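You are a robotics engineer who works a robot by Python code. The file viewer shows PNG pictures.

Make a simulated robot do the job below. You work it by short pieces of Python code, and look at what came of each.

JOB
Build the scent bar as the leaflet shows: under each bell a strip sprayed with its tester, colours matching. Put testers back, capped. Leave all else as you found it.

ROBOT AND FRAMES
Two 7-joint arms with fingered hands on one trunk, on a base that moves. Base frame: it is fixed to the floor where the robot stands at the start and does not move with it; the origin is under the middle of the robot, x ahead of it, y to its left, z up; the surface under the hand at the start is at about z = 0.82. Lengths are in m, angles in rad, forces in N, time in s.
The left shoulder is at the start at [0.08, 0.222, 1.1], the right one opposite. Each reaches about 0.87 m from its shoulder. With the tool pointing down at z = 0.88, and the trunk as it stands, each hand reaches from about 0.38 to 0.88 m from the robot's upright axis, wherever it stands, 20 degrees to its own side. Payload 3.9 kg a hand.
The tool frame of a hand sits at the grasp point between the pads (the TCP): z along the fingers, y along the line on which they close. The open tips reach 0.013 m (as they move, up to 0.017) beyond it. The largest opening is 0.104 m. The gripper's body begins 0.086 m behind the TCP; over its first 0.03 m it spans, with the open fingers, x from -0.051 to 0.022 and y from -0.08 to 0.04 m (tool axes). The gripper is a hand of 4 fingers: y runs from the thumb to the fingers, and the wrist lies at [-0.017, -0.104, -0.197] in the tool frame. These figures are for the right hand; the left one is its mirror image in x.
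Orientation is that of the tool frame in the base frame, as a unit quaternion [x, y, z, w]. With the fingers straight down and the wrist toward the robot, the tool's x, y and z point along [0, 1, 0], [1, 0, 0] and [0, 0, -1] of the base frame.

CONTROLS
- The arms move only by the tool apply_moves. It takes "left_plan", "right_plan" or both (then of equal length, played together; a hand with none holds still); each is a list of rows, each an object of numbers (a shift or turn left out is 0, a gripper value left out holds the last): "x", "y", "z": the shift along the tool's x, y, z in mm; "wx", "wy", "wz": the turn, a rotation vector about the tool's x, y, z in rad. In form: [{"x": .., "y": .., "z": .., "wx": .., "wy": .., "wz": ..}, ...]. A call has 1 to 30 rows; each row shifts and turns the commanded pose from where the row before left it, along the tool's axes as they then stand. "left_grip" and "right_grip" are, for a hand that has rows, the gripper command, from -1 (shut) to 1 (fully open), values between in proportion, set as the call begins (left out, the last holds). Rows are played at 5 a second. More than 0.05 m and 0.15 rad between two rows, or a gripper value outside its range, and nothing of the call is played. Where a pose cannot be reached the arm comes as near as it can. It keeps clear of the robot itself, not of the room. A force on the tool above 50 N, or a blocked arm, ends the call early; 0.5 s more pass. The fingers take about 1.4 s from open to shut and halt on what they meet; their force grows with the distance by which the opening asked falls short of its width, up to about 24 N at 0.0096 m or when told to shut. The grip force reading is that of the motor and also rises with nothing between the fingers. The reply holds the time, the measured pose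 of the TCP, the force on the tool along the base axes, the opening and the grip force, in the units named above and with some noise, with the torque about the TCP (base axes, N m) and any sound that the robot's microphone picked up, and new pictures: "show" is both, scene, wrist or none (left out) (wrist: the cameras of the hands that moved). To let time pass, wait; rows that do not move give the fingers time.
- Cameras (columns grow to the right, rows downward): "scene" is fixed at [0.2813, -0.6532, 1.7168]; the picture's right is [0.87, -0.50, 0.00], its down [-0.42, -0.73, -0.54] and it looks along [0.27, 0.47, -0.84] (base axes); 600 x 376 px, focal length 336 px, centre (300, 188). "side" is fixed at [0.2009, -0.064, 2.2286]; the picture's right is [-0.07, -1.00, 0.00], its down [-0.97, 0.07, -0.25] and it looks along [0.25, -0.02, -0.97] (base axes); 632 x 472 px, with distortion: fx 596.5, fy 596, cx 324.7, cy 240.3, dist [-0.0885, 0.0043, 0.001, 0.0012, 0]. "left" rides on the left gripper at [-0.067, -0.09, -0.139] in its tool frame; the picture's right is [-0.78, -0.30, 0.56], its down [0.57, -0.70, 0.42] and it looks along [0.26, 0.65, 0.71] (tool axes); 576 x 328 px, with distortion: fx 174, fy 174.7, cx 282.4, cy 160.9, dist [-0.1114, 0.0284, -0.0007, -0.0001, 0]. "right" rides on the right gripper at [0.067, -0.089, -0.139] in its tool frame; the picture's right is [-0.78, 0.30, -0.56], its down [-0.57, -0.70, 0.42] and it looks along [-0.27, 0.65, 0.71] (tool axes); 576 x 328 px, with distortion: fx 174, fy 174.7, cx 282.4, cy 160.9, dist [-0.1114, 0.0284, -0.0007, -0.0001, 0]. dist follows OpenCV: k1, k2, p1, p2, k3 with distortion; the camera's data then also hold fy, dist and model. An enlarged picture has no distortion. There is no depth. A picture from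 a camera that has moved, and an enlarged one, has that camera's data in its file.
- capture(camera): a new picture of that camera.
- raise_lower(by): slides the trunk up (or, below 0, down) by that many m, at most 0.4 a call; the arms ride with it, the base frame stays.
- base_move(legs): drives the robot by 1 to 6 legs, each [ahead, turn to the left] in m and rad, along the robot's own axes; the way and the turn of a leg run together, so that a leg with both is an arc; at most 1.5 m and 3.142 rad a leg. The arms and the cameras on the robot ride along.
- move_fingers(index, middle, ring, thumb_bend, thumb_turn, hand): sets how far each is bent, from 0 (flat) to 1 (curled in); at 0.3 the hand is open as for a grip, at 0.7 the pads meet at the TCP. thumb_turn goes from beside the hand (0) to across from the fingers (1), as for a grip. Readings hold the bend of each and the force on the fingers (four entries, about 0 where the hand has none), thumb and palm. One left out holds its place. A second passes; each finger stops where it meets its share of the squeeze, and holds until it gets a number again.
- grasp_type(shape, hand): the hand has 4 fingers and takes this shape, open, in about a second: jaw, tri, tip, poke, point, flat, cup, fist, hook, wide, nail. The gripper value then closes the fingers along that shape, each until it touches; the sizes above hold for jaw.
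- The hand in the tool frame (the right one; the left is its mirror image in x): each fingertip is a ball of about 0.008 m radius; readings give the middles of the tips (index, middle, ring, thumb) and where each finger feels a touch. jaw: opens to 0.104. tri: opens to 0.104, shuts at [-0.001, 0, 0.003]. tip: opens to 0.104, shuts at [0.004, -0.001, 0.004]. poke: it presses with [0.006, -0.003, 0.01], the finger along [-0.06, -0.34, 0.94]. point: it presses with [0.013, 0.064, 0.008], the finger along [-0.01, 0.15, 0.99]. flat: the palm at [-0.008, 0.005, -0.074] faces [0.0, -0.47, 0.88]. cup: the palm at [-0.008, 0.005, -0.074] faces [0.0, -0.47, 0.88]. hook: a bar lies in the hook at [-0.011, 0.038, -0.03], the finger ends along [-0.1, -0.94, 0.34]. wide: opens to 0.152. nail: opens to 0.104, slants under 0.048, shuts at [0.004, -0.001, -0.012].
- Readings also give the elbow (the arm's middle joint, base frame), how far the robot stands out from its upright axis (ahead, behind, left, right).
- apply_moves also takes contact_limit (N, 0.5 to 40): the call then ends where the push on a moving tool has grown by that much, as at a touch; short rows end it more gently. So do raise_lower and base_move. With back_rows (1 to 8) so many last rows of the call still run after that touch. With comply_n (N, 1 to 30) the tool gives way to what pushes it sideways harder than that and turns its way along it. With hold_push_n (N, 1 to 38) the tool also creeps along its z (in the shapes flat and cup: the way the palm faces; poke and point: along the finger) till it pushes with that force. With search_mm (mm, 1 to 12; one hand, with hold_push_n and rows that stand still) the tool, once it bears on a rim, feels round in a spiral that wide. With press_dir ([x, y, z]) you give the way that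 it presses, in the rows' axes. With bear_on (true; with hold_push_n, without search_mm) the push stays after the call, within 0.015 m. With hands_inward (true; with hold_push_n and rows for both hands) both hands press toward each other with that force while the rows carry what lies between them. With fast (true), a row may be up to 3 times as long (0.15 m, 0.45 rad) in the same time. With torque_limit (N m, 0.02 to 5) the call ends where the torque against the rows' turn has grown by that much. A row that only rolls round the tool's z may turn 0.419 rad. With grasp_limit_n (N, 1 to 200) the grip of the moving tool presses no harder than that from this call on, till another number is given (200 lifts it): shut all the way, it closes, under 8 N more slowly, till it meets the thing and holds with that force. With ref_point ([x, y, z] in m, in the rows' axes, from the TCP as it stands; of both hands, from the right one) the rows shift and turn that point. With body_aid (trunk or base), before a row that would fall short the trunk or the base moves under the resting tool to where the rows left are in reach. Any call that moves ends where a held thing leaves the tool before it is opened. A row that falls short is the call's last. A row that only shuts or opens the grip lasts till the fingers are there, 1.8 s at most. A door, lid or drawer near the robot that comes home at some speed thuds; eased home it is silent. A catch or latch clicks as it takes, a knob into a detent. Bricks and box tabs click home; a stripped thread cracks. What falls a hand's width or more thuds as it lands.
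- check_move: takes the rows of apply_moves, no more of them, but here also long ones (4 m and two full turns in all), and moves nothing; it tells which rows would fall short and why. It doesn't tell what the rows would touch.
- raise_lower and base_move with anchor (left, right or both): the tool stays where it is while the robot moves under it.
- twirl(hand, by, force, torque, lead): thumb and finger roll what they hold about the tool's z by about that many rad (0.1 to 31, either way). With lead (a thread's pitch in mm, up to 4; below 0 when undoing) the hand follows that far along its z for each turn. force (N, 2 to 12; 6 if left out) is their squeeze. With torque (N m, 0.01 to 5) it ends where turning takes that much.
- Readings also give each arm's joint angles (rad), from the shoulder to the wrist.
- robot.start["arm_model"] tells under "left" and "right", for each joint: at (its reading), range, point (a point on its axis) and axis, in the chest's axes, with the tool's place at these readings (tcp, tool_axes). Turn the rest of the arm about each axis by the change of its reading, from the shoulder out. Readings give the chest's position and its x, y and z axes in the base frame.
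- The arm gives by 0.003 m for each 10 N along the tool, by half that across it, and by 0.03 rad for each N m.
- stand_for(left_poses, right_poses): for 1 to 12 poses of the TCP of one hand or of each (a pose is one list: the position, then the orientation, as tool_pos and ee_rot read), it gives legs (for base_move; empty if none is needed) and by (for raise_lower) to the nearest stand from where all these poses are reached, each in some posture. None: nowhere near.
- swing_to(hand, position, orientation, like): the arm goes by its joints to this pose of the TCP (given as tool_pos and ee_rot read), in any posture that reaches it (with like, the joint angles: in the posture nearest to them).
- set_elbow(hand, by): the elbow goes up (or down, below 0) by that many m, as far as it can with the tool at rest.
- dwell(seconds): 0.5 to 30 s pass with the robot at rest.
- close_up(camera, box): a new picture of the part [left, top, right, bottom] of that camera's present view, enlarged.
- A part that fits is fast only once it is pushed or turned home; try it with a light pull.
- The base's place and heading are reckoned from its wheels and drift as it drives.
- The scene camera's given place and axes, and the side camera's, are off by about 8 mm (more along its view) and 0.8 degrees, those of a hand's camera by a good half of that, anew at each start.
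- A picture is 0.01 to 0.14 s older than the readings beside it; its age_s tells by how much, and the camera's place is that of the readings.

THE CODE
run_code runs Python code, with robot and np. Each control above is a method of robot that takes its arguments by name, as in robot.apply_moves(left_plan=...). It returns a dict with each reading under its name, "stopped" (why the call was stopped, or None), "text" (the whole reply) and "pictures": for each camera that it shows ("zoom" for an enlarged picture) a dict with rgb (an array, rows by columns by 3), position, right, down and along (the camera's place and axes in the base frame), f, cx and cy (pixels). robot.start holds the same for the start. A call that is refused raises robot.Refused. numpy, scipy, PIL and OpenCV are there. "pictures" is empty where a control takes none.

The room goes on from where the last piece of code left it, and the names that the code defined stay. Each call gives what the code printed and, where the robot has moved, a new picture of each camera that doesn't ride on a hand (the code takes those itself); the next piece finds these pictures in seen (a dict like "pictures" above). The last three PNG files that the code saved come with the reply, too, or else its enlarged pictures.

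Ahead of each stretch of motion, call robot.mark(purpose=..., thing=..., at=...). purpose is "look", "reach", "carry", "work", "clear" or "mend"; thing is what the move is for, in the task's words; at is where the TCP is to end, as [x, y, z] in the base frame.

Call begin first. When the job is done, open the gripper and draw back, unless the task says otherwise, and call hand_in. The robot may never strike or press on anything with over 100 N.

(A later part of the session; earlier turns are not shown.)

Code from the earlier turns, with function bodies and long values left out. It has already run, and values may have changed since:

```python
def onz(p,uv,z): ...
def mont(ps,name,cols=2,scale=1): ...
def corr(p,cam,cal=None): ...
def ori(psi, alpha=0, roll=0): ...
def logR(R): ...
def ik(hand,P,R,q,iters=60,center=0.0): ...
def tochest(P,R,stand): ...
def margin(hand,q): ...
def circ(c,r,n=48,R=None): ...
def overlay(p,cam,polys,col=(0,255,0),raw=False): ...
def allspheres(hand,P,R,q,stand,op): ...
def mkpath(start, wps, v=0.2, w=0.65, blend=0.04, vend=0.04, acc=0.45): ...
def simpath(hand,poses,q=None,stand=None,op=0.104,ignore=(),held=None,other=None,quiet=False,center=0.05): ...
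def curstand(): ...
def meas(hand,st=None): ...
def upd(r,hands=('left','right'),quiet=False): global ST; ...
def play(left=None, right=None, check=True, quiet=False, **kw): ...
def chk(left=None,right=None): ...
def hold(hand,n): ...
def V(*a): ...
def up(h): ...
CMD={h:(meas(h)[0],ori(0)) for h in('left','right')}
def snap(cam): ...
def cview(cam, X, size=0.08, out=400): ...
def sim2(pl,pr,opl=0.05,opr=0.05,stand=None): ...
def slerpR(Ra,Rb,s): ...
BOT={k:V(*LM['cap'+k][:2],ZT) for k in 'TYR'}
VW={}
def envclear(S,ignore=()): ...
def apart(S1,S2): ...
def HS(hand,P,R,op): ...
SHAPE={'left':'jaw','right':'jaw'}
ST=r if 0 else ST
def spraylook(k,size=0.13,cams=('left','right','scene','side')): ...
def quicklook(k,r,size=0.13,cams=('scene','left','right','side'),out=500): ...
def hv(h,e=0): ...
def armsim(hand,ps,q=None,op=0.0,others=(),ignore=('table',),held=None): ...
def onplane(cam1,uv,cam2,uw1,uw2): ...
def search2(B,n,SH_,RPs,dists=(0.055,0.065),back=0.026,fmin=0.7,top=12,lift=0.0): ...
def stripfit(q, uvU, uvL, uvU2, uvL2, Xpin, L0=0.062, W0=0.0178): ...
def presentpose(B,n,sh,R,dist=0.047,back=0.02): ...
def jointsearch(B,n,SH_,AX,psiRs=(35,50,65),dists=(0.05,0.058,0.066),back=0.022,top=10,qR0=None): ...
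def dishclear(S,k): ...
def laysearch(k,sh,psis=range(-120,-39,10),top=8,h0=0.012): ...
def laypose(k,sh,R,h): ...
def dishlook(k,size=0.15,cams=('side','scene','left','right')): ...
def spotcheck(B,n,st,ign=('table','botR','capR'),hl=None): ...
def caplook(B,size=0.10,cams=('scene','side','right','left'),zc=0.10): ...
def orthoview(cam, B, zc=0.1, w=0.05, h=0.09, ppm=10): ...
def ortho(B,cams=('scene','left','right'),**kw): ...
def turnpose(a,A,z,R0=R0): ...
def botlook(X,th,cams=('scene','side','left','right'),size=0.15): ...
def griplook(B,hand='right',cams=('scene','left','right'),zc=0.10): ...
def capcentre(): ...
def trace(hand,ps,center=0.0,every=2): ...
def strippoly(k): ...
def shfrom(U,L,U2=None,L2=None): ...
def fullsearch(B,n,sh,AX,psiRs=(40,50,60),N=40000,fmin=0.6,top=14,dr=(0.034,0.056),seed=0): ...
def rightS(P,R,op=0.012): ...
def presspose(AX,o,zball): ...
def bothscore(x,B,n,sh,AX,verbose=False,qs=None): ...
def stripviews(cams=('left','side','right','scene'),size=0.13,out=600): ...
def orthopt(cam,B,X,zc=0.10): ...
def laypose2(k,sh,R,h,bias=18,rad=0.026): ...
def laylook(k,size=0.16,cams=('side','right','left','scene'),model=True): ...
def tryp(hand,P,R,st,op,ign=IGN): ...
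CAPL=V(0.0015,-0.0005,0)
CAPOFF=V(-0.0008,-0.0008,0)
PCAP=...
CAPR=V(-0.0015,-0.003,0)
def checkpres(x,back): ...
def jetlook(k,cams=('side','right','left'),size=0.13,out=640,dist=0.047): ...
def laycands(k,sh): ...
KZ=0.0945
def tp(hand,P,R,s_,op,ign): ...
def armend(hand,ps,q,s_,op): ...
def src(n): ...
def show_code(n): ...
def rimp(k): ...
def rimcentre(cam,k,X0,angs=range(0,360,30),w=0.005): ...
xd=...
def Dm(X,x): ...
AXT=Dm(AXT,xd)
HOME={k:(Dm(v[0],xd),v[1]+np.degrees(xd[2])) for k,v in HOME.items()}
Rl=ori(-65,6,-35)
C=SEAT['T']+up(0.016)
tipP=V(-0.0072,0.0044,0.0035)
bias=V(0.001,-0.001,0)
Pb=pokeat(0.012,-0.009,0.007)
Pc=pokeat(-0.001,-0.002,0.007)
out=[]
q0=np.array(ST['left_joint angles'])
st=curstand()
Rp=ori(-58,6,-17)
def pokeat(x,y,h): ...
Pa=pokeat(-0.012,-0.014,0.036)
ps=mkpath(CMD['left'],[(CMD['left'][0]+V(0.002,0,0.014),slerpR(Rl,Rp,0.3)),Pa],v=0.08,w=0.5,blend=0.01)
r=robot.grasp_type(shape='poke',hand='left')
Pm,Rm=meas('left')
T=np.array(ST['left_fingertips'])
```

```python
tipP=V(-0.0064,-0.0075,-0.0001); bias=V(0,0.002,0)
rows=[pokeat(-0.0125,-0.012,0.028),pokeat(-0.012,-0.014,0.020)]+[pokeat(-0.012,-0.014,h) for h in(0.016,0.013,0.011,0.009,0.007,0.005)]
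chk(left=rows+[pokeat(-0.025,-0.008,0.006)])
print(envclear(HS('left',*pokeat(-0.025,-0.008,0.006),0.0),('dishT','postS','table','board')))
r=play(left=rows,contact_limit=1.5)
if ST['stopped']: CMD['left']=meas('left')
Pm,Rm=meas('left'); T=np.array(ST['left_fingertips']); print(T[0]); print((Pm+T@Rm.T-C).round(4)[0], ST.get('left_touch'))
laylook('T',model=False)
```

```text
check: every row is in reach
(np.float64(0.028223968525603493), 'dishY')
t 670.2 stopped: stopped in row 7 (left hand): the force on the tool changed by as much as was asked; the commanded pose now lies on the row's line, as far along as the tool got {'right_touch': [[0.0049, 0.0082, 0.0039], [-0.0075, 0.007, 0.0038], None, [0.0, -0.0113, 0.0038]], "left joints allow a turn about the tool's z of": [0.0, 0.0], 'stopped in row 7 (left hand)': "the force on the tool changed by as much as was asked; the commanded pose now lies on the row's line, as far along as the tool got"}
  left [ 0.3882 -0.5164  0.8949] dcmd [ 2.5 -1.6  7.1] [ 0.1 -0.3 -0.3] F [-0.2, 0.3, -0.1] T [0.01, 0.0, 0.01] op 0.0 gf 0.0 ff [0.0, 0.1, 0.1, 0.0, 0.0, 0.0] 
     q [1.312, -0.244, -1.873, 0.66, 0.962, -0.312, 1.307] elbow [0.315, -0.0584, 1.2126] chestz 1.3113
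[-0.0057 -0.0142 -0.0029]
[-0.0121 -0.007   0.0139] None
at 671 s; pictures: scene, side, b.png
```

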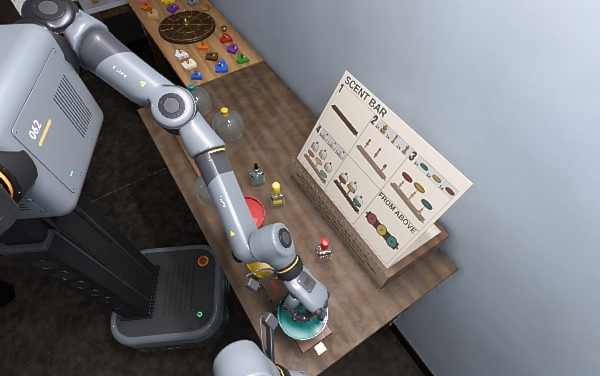

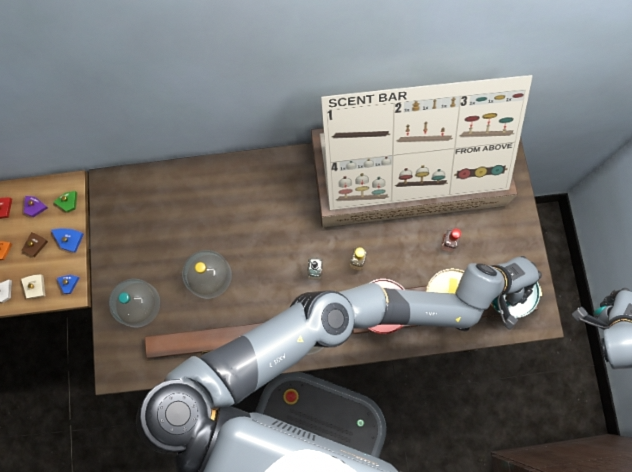

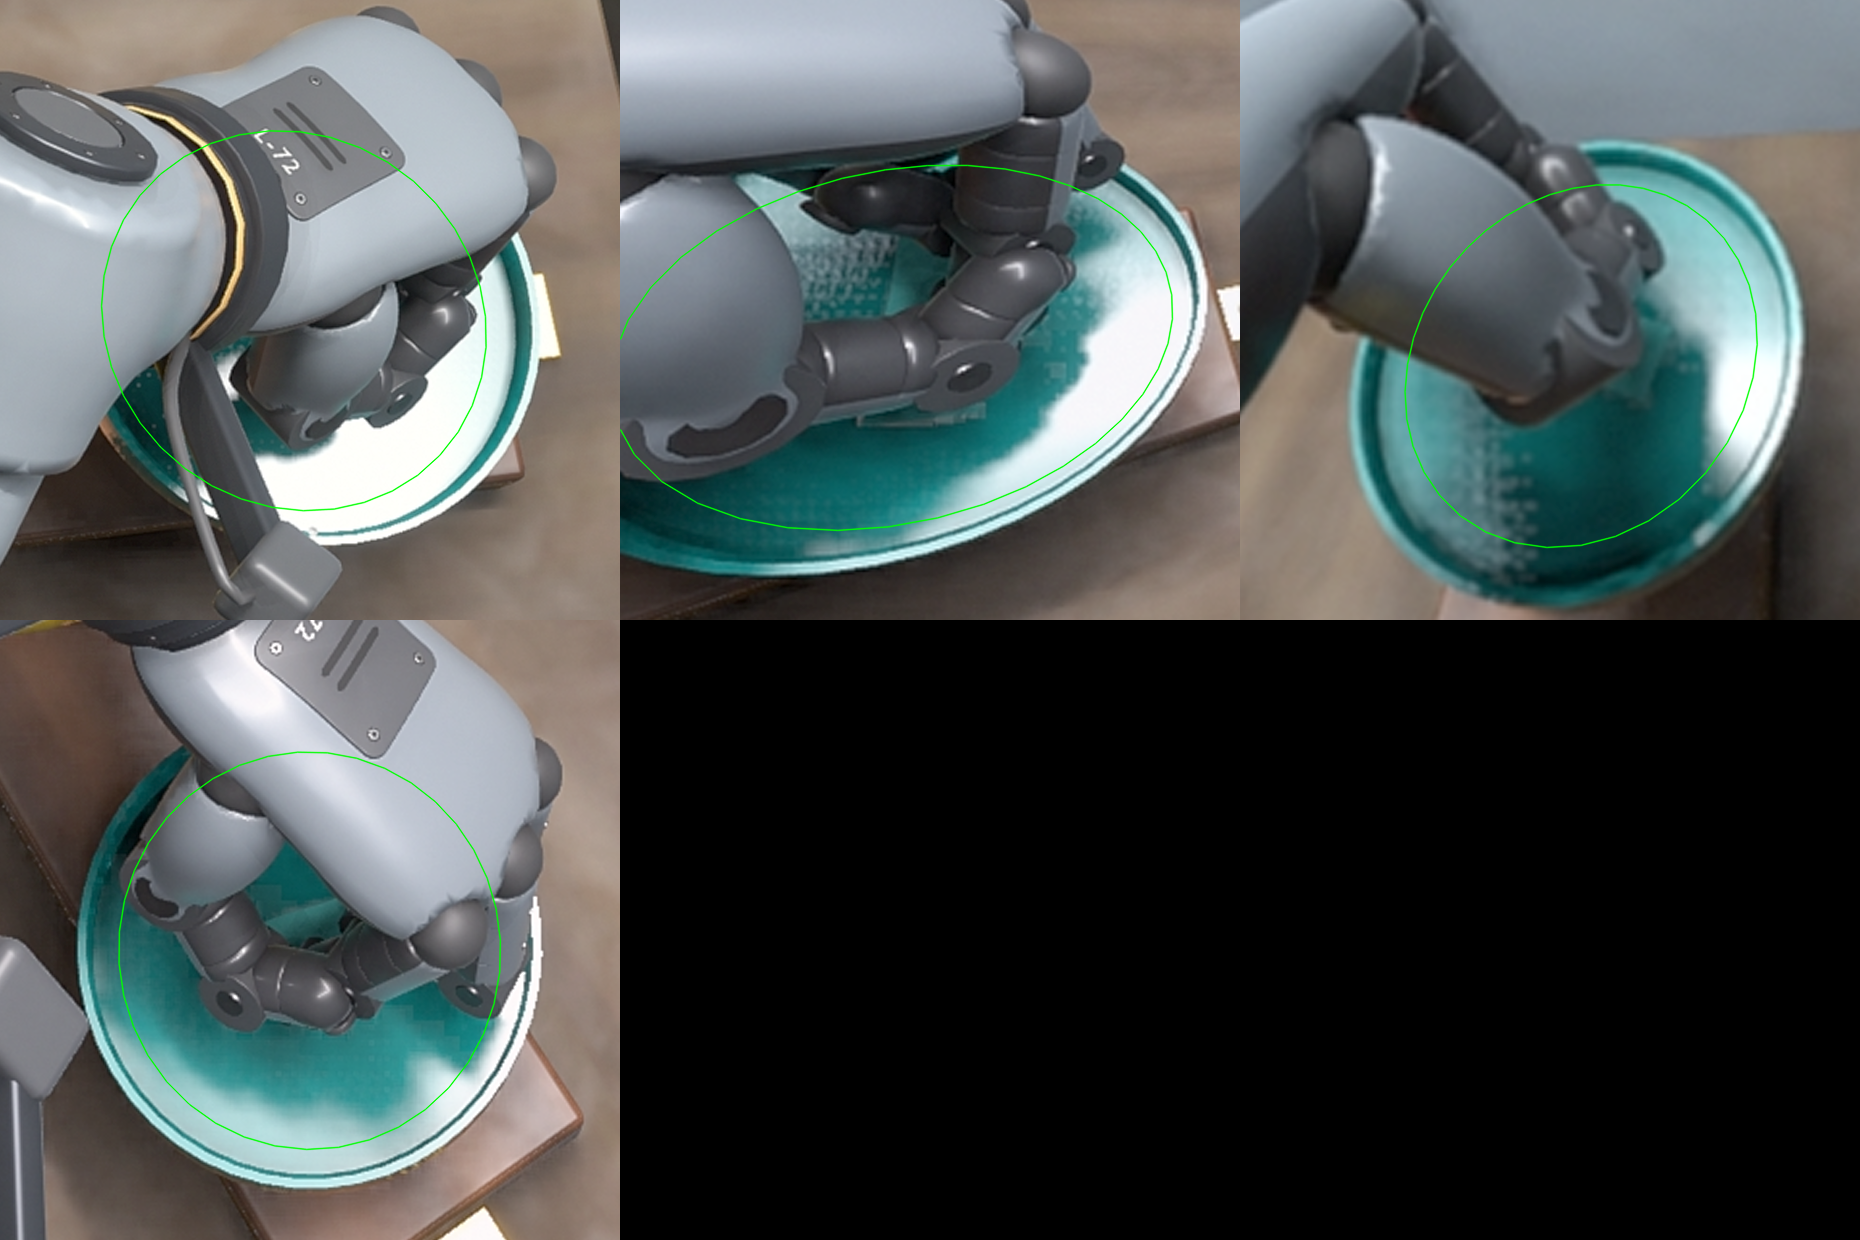

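```python
print(ST['left_bend'])
ims=[]
for cam in('right','scene','left'):
    v=cview(cam,C+up(0.005),0.125,800); VW['p',cam]=v; w_=dict(v); a=v['rgb'].astype(float)
    a=np.clip((a/255)**0.6*1.15,0,1)*255; w_['rgb']=a.astype(np.uint8)
    ims.append(overlay(w_,cam,[circ(C,0.05,40),np.array([C+V(-0.004,0,0),C+V(0.004,0,0)]),np.array([C+V(0,-0.004,0),C+V(0,0.004,0)])]))
mont(ims,'a.png',3,1)
```

```text
[0.76, 0.93, 0.95, 1.0, 0.84]
at 671 s; pictures: none, as the robot has not moved
```

View a.png

```text
The path a.png is not an absolute path, it should start with `/`. Maybe you meant /a.png?
```

```python
import os; print(os.getcwd()); mont(ims,'c.png',3,0.8)
```

```text
/workdir/runs/start0
at 671 s; pictures: c.png
```

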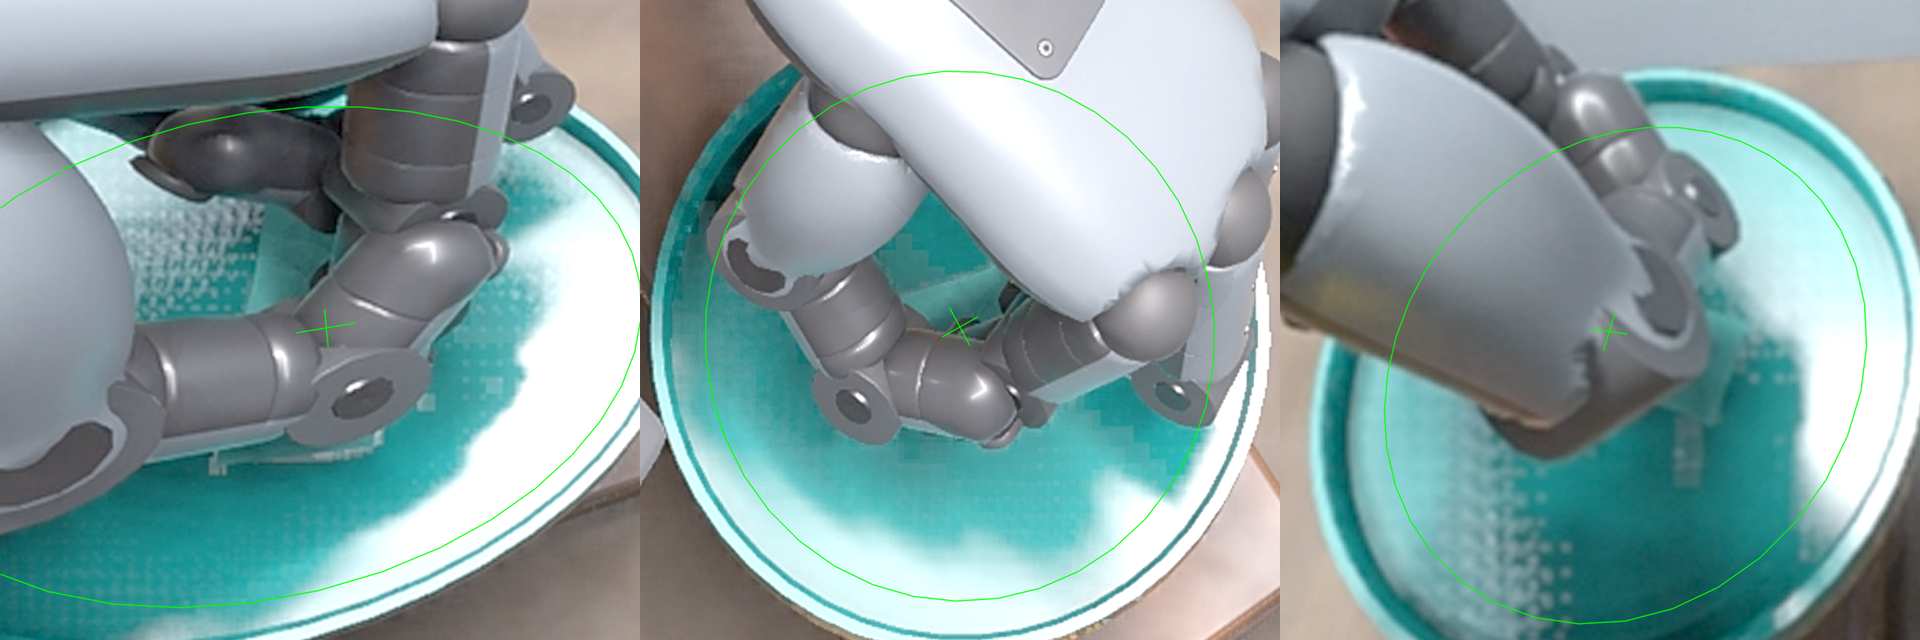

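```python
for cam,uvs in(('left',[(585,398),(552,531)]),('right',[(269,578),(475,562),(331,262),(308,392)]),('scene',[(325,368),(447,333)])):
    q=corr(VW['p',cam],cam)
    for uv in uvs: print(cam,(onz(q,uv,C[2]+0.001)-C).round(4))
```

```text
left [-0.0279 -0.0059  0.001 ]
left [-0.0271  0.0142  0.001 ]
right [-0.0225  0.0148  0.001 ]
right [-0.0271 -0.0056  0.001 ]
right [0.0265 0.0065 0.001 ]
right [0.0051 0.0099 0.001 ]
scene [-0.0074  0.0108  0.001 ]
scene [0.0121 0.0062 0.001 ]
at 671 s; pictures: none, as the robot has not moved
```

```python
P0,R0=CMD['left']
rows=[(P0+V(*d),R0) for d in((0,0.003,0),(0,0.003,-0.0025),(-0.003,0.003,-0.003),(-0.0065,0.003,-0.003),(-0.010,0.003,-0.003),(-0.013,0.003,-0.003))]
r=play(left=rows,contact_limit=6)
if ST['stopped']: CMD['left']=meas('left')
Pm,Rm=meas('left'); T=np.array(ST['left_fingertips']); print(T[0]); print((Pm+T@Rm.T-C).round(4)[0], ST.get('left_touch'),ST['left_bend'])
def striplookT(name='c.png',cams=('right','scene','left')):
    ims=[]
    for cam in cams:
        snap(cam)
        v=cview(cam,C+up(0.005),0.125,640); VW['p',cam]=v; w_=dict(v); a=v['rgb'].astype(float)
        a=np.clip((a/255)**0.7*1.1,0,1)*255; w_['rgb']=a.astype(np.uint8)
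        ims.append(overlay(w_,cam,[circ(C,0.05,40),np.array([C+V(-0.004,0,0),C+V(0.004,0,0)]),np.array([C+V(0,-0.004,0),C+V(0,0.004,0)])]))
    mont(ims,name,3,1)
striplookT()
```

```text
t 673.3 stopped: stopped in row 6 (left hand): the force on the tool changed by as much as was asked; the commanded pose now lies on the row's line, as far along as the tool got {'left_touch': [[-0.0021, -0.0011, 0.0084], None, None, None], 'right_touch': [[0.0059, 0.0079, 0.0038], [-0.0076, 0.0068, 0.0038], None, [0.0, -0.0124, 0.003]], "left joints allow a turn about the tool's z of": [0.175, -0.175], 'stopped in row 6 (left hand)': "the force on the tool changed by as much as was asked; the commanded pose now lies on the row's line, as far along as the tool got"}
  left [ 0.374  -0.5123  0.8952] dcmd [-1.2  1.1  3.3] [-0.3 -0.1 -0.3] F [-0.2, 0.5, 7.8] T [0.01, 0.07, -0.01] op 0.0 gf 0.0 ff [7.3, 0.0, 0.1, 0.0, 0.0, 0.0] 
     q [1.293, -0.204, -1.836, 0.742, 0.817, -0.349, 1.407] elbow [0.324, -0.0526, 1.2058] chestz 1.3118
[-0.006  -0.0058  0.0008]
[-0.0226 -0.0108  0.0115] [[-0.0021, -0.0011, 0.0084], None, None, None] [0.72, 0.93, 0.95, 1.0, 0.84]
at 673 s; pictures: scene, side, c.png
```

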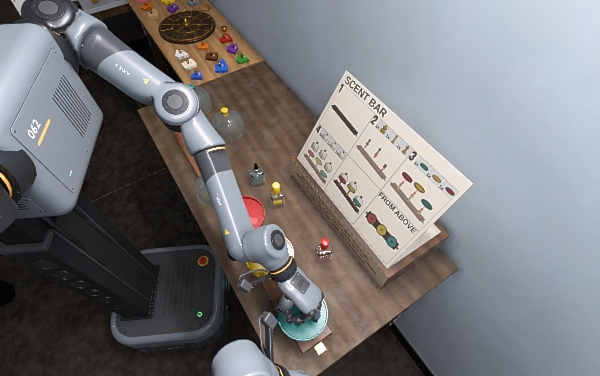

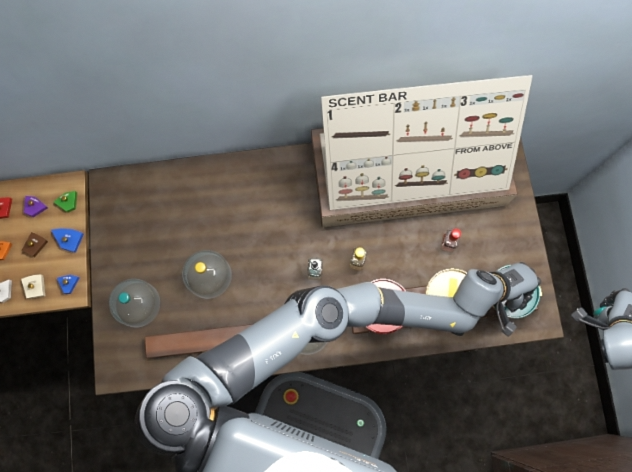

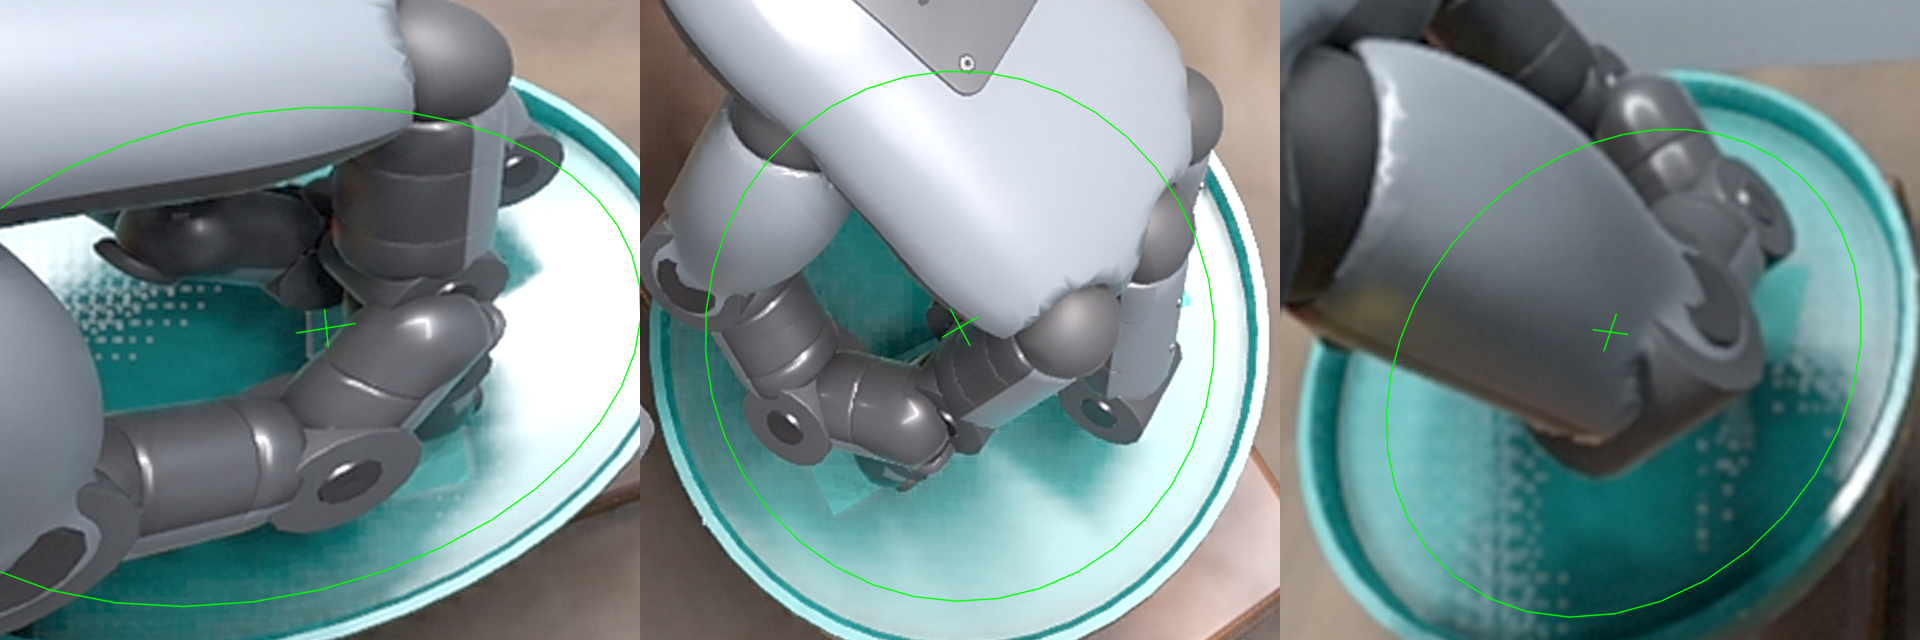

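```python
q=corr(VW['p','scene'],'scene')
for uv in[(195,515),(552,300)]:
    d=onz(q,uv,C[2]+0.001)-C; print(d.round(4),np.hypot(*d[:2]).round(4))
P0,R0=CMD['left']
robot.mark(purpose='clear',thing='teal strip',at=[0.375,-0.47,1.0])
rows=[(P0+V(0,0,0.006),R0),(P0+V(0,0,0.018),R0),(P0+V(0,0.003,0.04),R0),(P0+V(0.001,0.015,0.07),R0),(P0+V(0.003,0.03,0.095),R0),(P0+V(0.004,0.04,0.105),R0)]
simpath('left',rows,op=0.0,ignore=('dishT','postS'))
play(left=rows)
striplookT(cams=('right','scene','side'))
```

```text
[-0.0378 -0.019   0.001 ] 0.0423
[ 0.0425 -0.0178  0.001 ] 0.0461
left rows 6 ikerr 0.000 margin 0.21 self 0.042 dq 0.18 elbowz 1.21 [] q [ 1.35  0.17 -1.58  1.34  0.69 -0.65  1.41]
t 675.1 stopped: None {'right_touch': [[0.005, 0.0075, 0.0036], [-0.0069, 0.0059, 0.0039], None, [-0.0006, -0.0118, 0.0027]], "left joints allow a turn about the tool's z of": [1.222, -1.047]}
  left [ 0.3787 -0.472   0.9956] dcmd [ 0.7  0.3 -4.6] [-0.1  0.2  0.6] F [0.2, 0.2, 0.0] T [0.02, 0.03, 0.02] op 0.0 gf 0.0 ff [0.1, 0.1, 0.0, 0.0, 0.0, 0.1] 
     q [1.433, 0.175, -1.684, 1.347, 0.693, -0.586, 1.545] elbow [0.408, 0.0057, 1.2709] chestz 1.3128
at 675 s; pictures: scene, side, c.png
```

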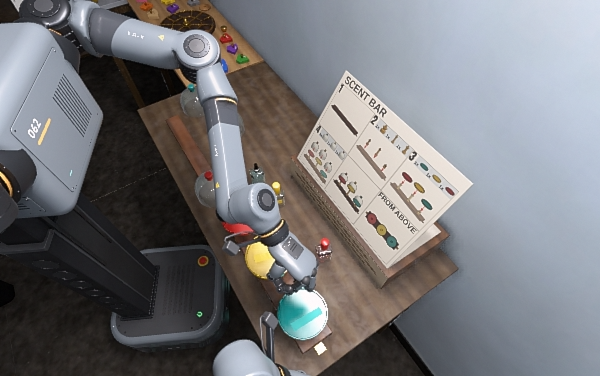

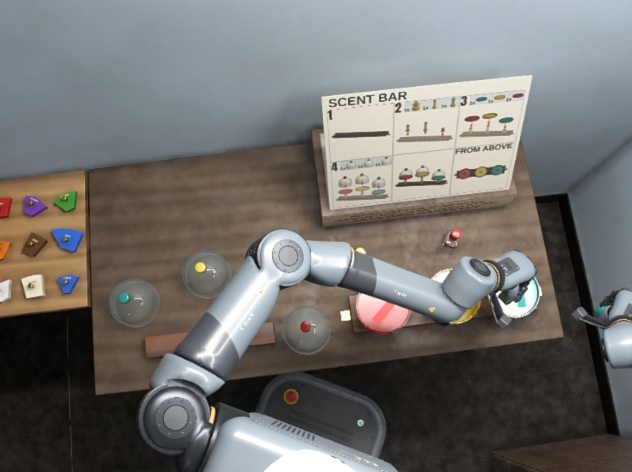

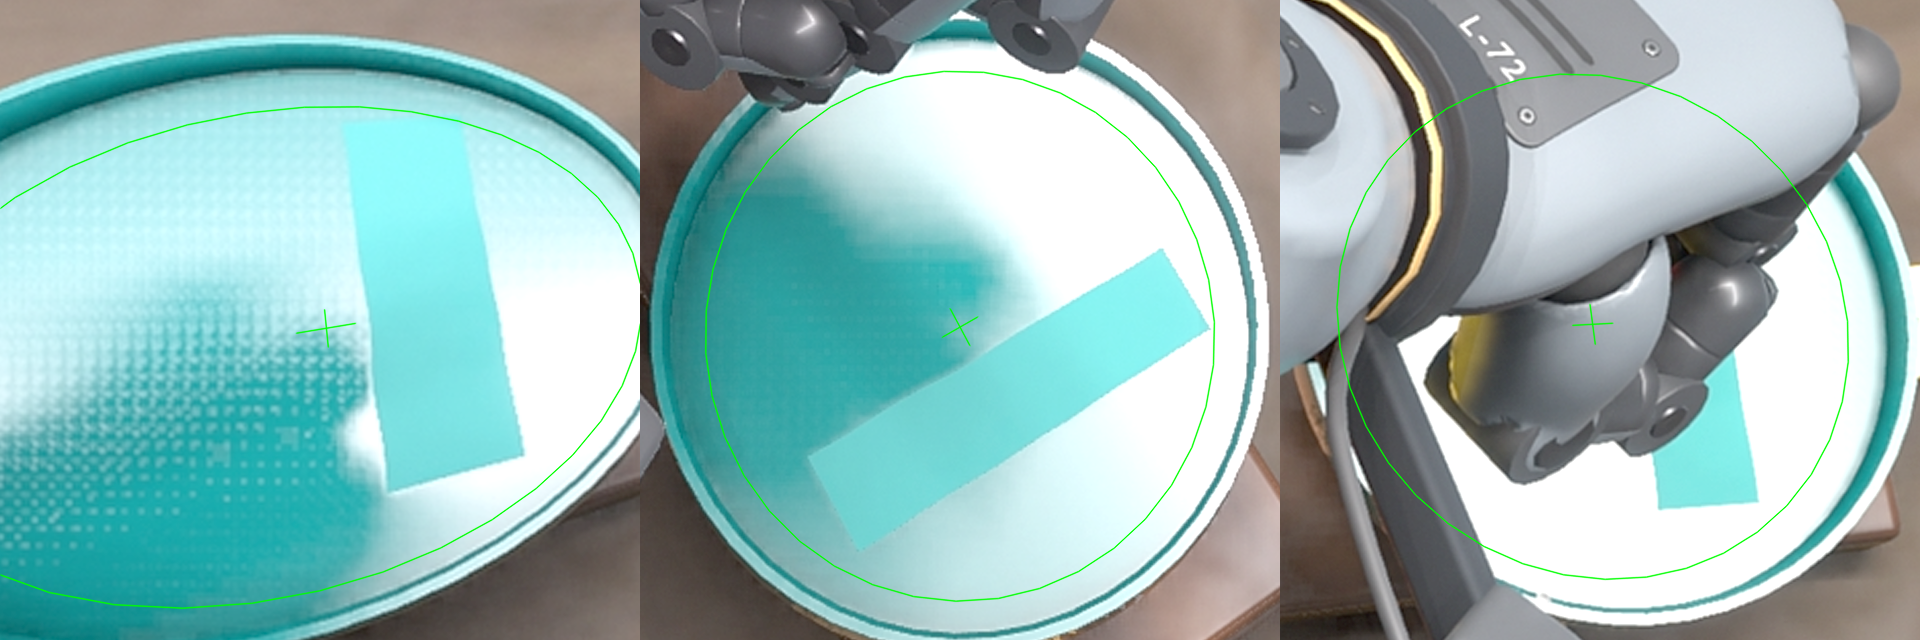

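```python
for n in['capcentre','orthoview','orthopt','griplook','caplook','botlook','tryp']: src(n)
print(PCAP,CAPR,CAPL,CAPOFF,KZ,AXT,BOT['T'])
st=curstand(); SHAPE['left']='tri'
for psi in range(0,-61,-10):
  for al in(0,10):
    R1=ori(psi,al); R2=ori(psi-66,al)
    print(psi,al,tryp('left',V(*BOT['T'][:2],0.91),R1,st,0.044,('table','botT','capT')),tryp('left',V(*HOME['T'][0][:2],0.91),R2,st,0.044,('table','botT','capT')))
for psi in(-20,-10,2,10,20): print('right',psi,tryp('right',V(*AXT[:2],0.906),ori(psi),st,0.04,('table','botT','capT')))
```

```text
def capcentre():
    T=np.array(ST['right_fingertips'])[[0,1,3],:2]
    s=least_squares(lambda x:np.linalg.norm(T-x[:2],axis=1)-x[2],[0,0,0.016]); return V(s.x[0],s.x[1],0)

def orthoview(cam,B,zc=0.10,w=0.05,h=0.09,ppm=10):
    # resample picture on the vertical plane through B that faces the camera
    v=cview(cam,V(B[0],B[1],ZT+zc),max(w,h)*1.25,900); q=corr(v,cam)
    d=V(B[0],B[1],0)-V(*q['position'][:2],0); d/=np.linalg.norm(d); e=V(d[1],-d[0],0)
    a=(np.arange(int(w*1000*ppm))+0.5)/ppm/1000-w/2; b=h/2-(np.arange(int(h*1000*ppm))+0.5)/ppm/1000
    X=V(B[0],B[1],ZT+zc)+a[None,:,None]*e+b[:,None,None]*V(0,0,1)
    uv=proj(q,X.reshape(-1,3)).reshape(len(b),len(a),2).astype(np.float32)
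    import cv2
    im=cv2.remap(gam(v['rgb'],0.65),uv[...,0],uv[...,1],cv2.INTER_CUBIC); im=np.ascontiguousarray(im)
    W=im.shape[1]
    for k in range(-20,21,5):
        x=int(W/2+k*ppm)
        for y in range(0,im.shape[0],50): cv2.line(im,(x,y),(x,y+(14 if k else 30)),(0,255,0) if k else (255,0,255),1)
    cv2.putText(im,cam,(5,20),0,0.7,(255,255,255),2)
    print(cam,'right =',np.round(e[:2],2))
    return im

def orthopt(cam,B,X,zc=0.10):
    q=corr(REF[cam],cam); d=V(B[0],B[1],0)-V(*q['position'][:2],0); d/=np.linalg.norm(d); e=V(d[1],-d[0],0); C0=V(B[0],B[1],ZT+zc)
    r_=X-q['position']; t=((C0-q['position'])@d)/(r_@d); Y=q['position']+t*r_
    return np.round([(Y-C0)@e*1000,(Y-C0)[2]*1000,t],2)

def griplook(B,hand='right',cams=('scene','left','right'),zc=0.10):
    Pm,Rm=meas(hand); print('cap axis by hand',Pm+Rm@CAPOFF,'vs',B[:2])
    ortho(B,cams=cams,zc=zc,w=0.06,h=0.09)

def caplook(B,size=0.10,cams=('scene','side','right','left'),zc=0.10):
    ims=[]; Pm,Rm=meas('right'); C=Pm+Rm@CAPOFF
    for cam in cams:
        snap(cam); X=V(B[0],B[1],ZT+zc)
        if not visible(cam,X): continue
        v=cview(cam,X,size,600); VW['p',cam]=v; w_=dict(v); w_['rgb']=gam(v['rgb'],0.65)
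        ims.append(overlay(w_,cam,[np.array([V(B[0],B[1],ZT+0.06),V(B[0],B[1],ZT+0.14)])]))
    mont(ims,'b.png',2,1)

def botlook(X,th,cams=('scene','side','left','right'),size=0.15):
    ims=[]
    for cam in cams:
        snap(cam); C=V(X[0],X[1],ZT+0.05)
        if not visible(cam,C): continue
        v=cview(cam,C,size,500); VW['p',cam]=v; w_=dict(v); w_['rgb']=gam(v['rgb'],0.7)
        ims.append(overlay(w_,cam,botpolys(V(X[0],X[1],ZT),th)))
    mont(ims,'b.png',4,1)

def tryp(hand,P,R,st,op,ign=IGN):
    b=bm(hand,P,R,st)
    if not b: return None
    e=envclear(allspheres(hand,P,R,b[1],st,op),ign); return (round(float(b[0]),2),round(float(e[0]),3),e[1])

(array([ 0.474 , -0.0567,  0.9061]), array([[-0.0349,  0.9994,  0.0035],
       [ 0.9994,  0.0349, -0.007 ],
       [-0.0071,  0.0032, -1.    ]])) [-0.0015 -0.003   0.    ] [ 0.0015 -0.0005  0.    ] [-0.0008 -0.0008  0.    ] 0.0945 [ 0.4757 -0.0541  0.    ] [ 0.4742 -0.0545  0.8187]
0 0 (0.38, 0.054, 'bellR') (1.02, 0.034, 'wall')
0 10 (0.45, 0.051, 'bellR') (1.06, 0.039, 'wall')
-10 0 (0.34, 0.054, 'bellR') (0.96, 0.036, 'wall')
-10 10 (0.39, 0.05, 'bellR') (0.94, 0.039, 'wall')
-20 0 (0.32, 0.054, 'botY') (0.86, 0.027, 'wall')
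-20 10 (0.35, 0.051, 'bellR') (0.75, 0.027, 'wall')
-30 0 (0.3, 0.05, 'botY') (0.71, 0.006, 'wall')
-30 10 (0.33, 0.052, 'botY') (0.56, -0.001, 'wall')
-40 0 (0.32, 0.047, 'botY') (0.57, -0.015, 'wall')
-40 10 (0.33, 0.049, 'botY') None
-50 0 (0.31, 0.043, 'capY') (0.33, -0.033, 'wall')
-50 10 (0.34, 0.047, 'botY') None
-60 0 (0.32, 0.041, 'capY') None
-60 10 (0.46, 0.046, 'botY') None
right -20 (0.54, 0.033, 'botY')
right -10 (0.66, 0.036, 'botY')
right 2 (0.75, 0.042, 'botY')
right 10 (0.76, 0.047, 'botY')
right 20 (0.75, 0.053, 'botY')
at 675 s; pictures: none, as the robot has not moved
```

```python
Rc=ori(2); CAPR=capcentre(); print(CAPR)
CAPR=V(-0.0015,-0.003,0)
Pseat=Dm(PCAP[0],xd); print(Pseat, V(*AXT[:2],0.906)-Rc@CAPR)
Ph=V(Pseat[0],Pseat[1],0.953)
WL=(V(0.60,0.07,0.975),ori(-60,25))
pl=mkpath(CMD['left'],[(V(0.42,-0.30,1.04),ori(-58,12,-8)),(V(0.52,-0.02,1.03),ori(-60,20)),WL],v=0.22,w=0.6,blend=0.06)
pr=mkpath(CMD['right'],[(V(0.44,-0.55,1.01),ori(-30)),(V(0.48,-0.30,1.0),ori(-10)),(V(Ph[0],Ph[1]-0.02,0.99),Rc),(Ph,Rc)],v=0.2,w=0.6,blend=0.04)
pr=hold('right',4)+pr
print(len(pl),len(pr))
capS=(np.array([CAPR+V(0,0,z) for z in(0,0.01,0.02)]),np.full(3,0.011))
simpath('left',pl,op=0.0); simpath('right',pr,op=0.02,held=capS); sim2(pl,pr,0.0,0.02); chk(left=pl,right=pr)
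S=HS('left',*WL,0.104); print(envclear(S),apart(S,HS('right',Pseat,Rc,0.05)))
cl=WL[0]+WL[1]@V(-0.067,-0.09,-0.139); d=cl-V(*AXT[:2],0.89); print(cl,np.degrees(np.arctan2(d[1],d[0])),np.linalg.norm(d))
dl=WL[1].T@(-d); Rcam=np.array([[-0.78,-0.30,0.56],[0.57,-0.70,0.42],[0.26,0.65,0.71]]); c=Rcam@dl; print(282+174*c[0]/c[2],161+174*c[1]/c[2])
```

```text
[-0.0005 -0.0017  0.    ]
[ 0.4757 -0.0546  0.9061] [ 0.4786 -0.0525  0.906 ]
17 23
left rows 17 ikerr 0.000 margin 0.21 self 0.090 dq 0.42 elbowz 1.22 [] q [-0.14  1.29 -0.41  1.75 -0.58  0.31  1.57]
right rows 23 ikerr 0.000 margin 0.50 self 0.103 dq 0.11 elbowz 1.32 [(7, 'capT', 22, 'held')] q [ 1.54  0.39 -1.67  1.64 -2.31  0.98 -1.69]
arms apart 0.093 at row 0
check: every row is in reach
(np.float64(0.08490709813743114), 'bellY') 0.10732648949773832
[0.4718 0.158  1.0629] 91.04639006272403 0.2737430928559791
439.7520469010808 138.27934655260665
at 675 s; pictures: scene, side
```

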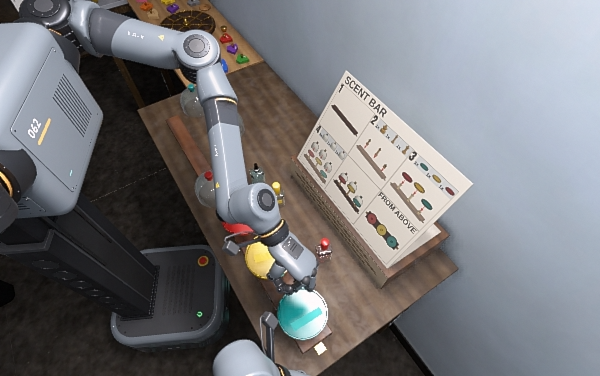

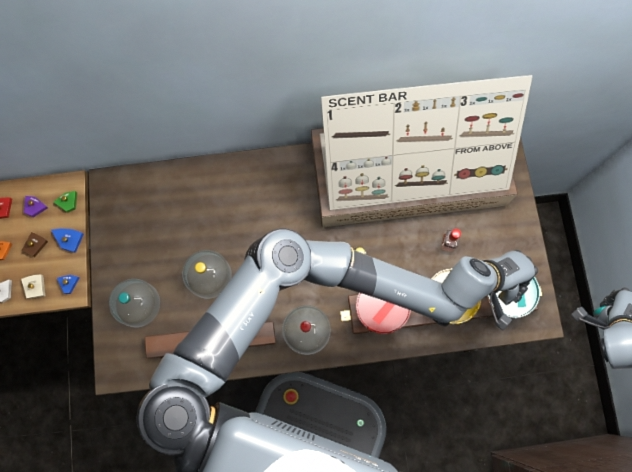

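```python
robot.mark(purpose='carry',thing='teal cap',at=[round(float(Pseat[0]),4),round(float(Pseat[1]),4),0.906])
play(left=pl,right=pr)
ortho(AXT,cams=('scene','left','right'),zc=0.10,w=0.06,h=0.09)
```

```text
t 680.4 stopped: None {'right_touch': [[0.0048, 0.0075, 0.004], [-0.0071, 0.0072, 0.0042], None, [0.0009, -0.0113, 0.0032]], "left joints allow a turn about the tool's z of": [6.283, -2.967], "right joints allow a turn about the tool's z of": [1.92, -0.524]}
  left [0.5966 0.0721 0.9707] dcmd [-3.4  2.1 -4.3] [0.3 0.1 0.5] F [0.4, 0.7, 1.0] T [-0.02, -0.05, 0.02] op 0.0 gf 0.0 ff [0.1, 0.0, 0.0, 0.1, 0.1, 0.0] 
     q [-0.18, 1.215, -0.328, 1.731, -0.782, 0.361, 1.716] elbow [0.2521, 0.4226, 1.2027] chestz 1.3129
  right [ 0.4716 -0.053   0.9525] dcmd [-4.1  1.6 -0.5] [-0.2  0.1  0.4] F [-0.5, -0.1, -0.5] T [-0.01, 0.0, 0.02] op 0.0133 gf 7.4 ff [4.0, 3.1, 0.1, 0.1, 5.4, 0.0] 
     q [1.644, 0.363, -1.763, 1.641, -2.258, 0.916, -1.609] elbow [0.266, -0.3379, 1.3453] chestz 1.3129
scene right = [ 0.95 -0.3 ]
left right = [-1.   -0.06]
right right = [-0.52 -0.86]
at 680 s; pictures: scene, side, b.png
```

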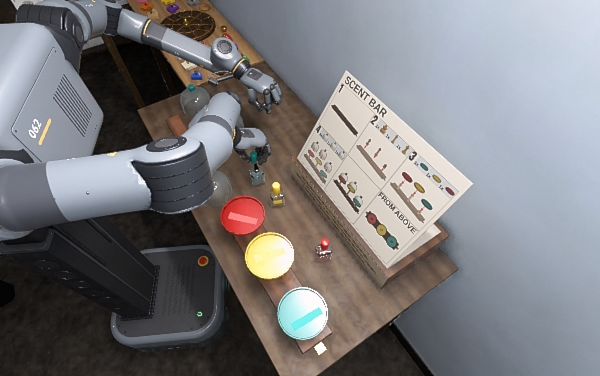

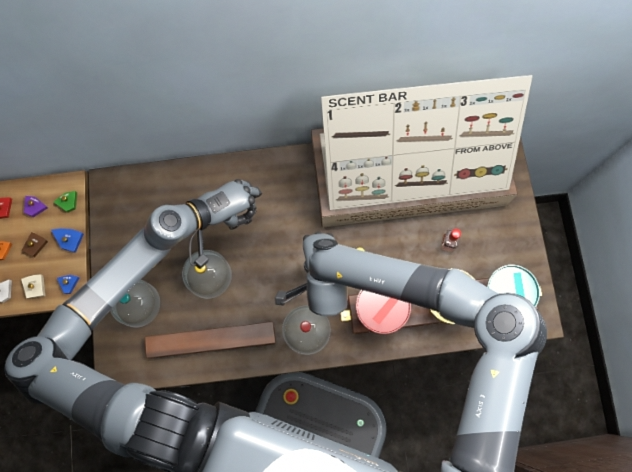

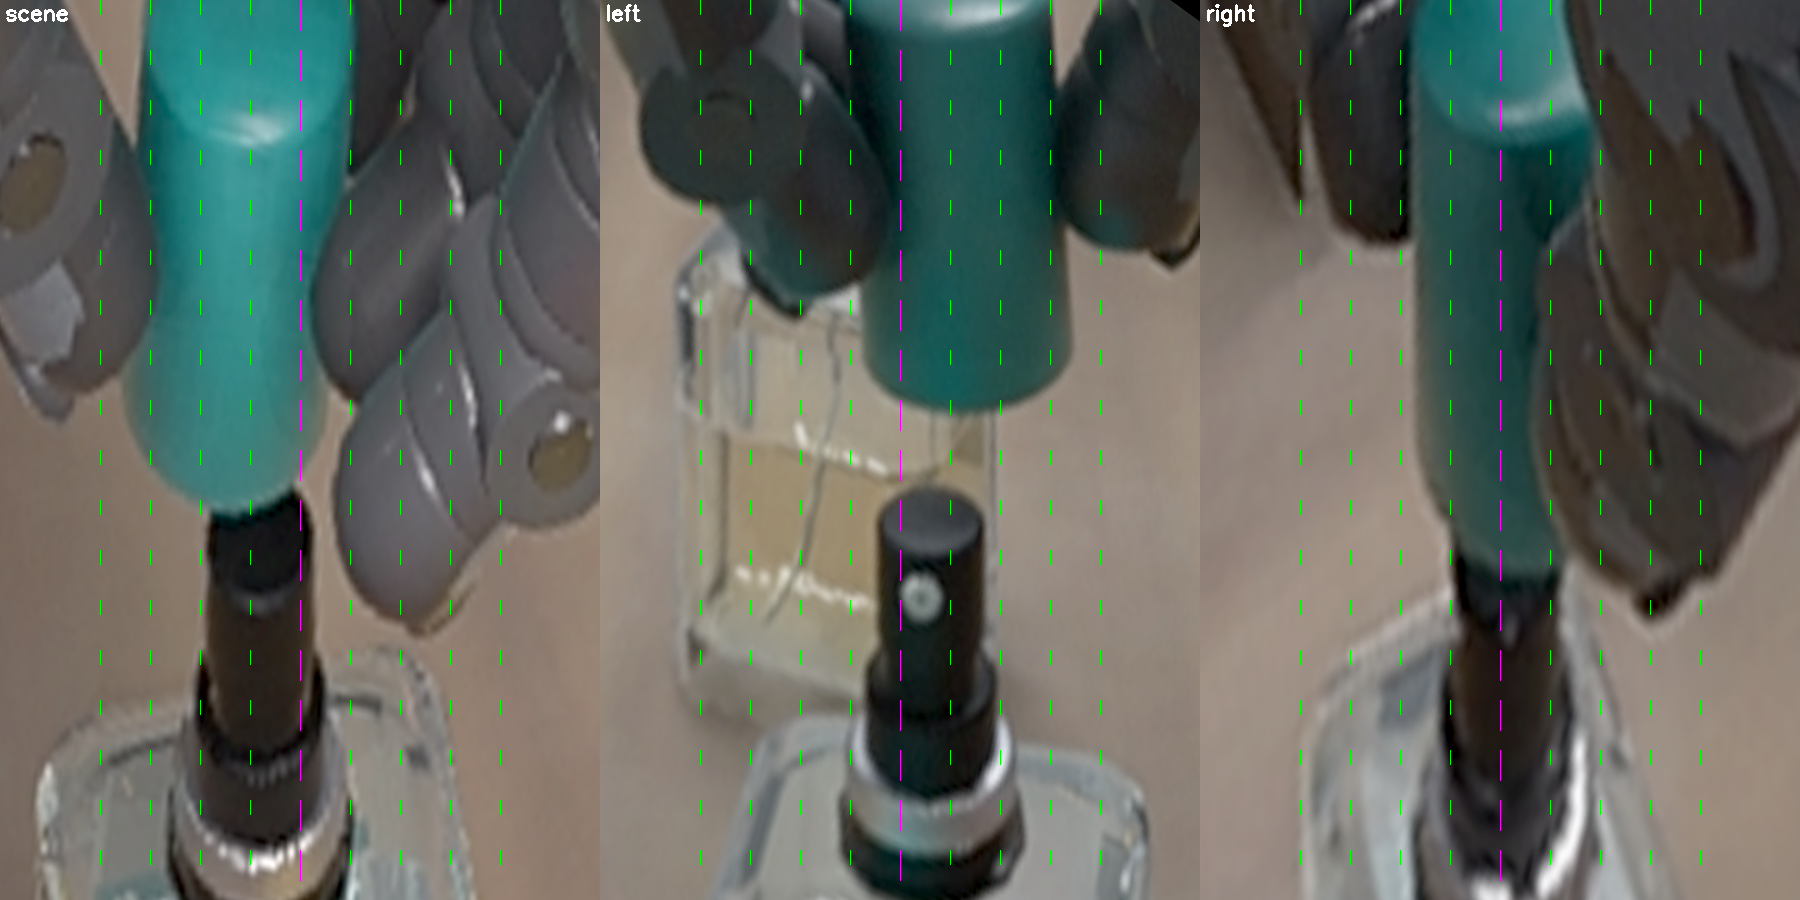

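```python
from scipy.spatial.transform import Rotation as Rot
def levelrot(a):
    a=a/np.linalg.norm(a); ax=np.cross(a,V(0,0,-1)); return Rot.from_rotvec(ax/np.linalg.norm(ax)*np.arcsin(np.linalg.norm(ax))).as_matrix()
Pm,Rm=meas('right'); P0,R0=CMD['right']
AXnow=V(AXT[0]-0.0032,AXT[1]+0.0012,0)   # pump axis as the cameras see it
bot=V(AXnow[0]-0.00365,AXnow[1]+0.0005,0.9282)
rel=bot-Pm; print('cap bottom from TCP',rel)
A=levelrot(V(-0.054,0.022,-1)); Rn=A@R0
Pn=P0+rel-A@rel+V(0.00365,-0.0005,0)
print(Pn-P0)
rows=[(P0+(Pn-P0)*0.6-up(0.002),slerpR(R0,Rn,0.6)),(Pn-up(0.006),Rn),(Pn-up(0.013),Rn),(Pn-up(0.020),Rn),(Pn-up(0.026),Rn),(Pn-up(0.031),Rn),(Pn-up(0.034),Rn)]
play(right=rows,contact_limit=3)
if ST['stopped']: CMD['right']=meas('right')
ortho(AXnow,cams=('scene','left','right'),zc=0.085,w=0.06,h=0.09)
```

```text
cap bottom from TCP [-0.0028  0.0006 -0.0243]
[0.0023 0.     0.0001]
t 682.3 stopped: None {'right_touch': [[0.0059, 0.0076, 0.0046], [-0.0064, 0.0076, 0.0035], None, [0.0005, -0.0108, 0.0017]], "right joints allow a turn about the tool's z of": [1.745, -0.873]}
  right [ 0.4746 -0.054   0.9173] dcmd [-3.4  0.6 -1.8] [-0.2 -0.   0.3] F [-0.2, -0.1, 0.2] T [0.02, -0.03, -0.03] op 0.0133 gf 6.4 ff [3.8, 3.2, 0.0, 0.0, 5.3, 0.0] 
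     q [1.588, 0.297, -1.805, 1.604, -2.409, 0.93, -1.513] elbow [0.273, -0.3229, 1.3231] chestz 1.3129
scene right = [ 0.96 -0.29]
left right = [-1.   -0.04]
right right = [-0.53 -0.85]
at 682 s; pictures: scene, side, b.png
```

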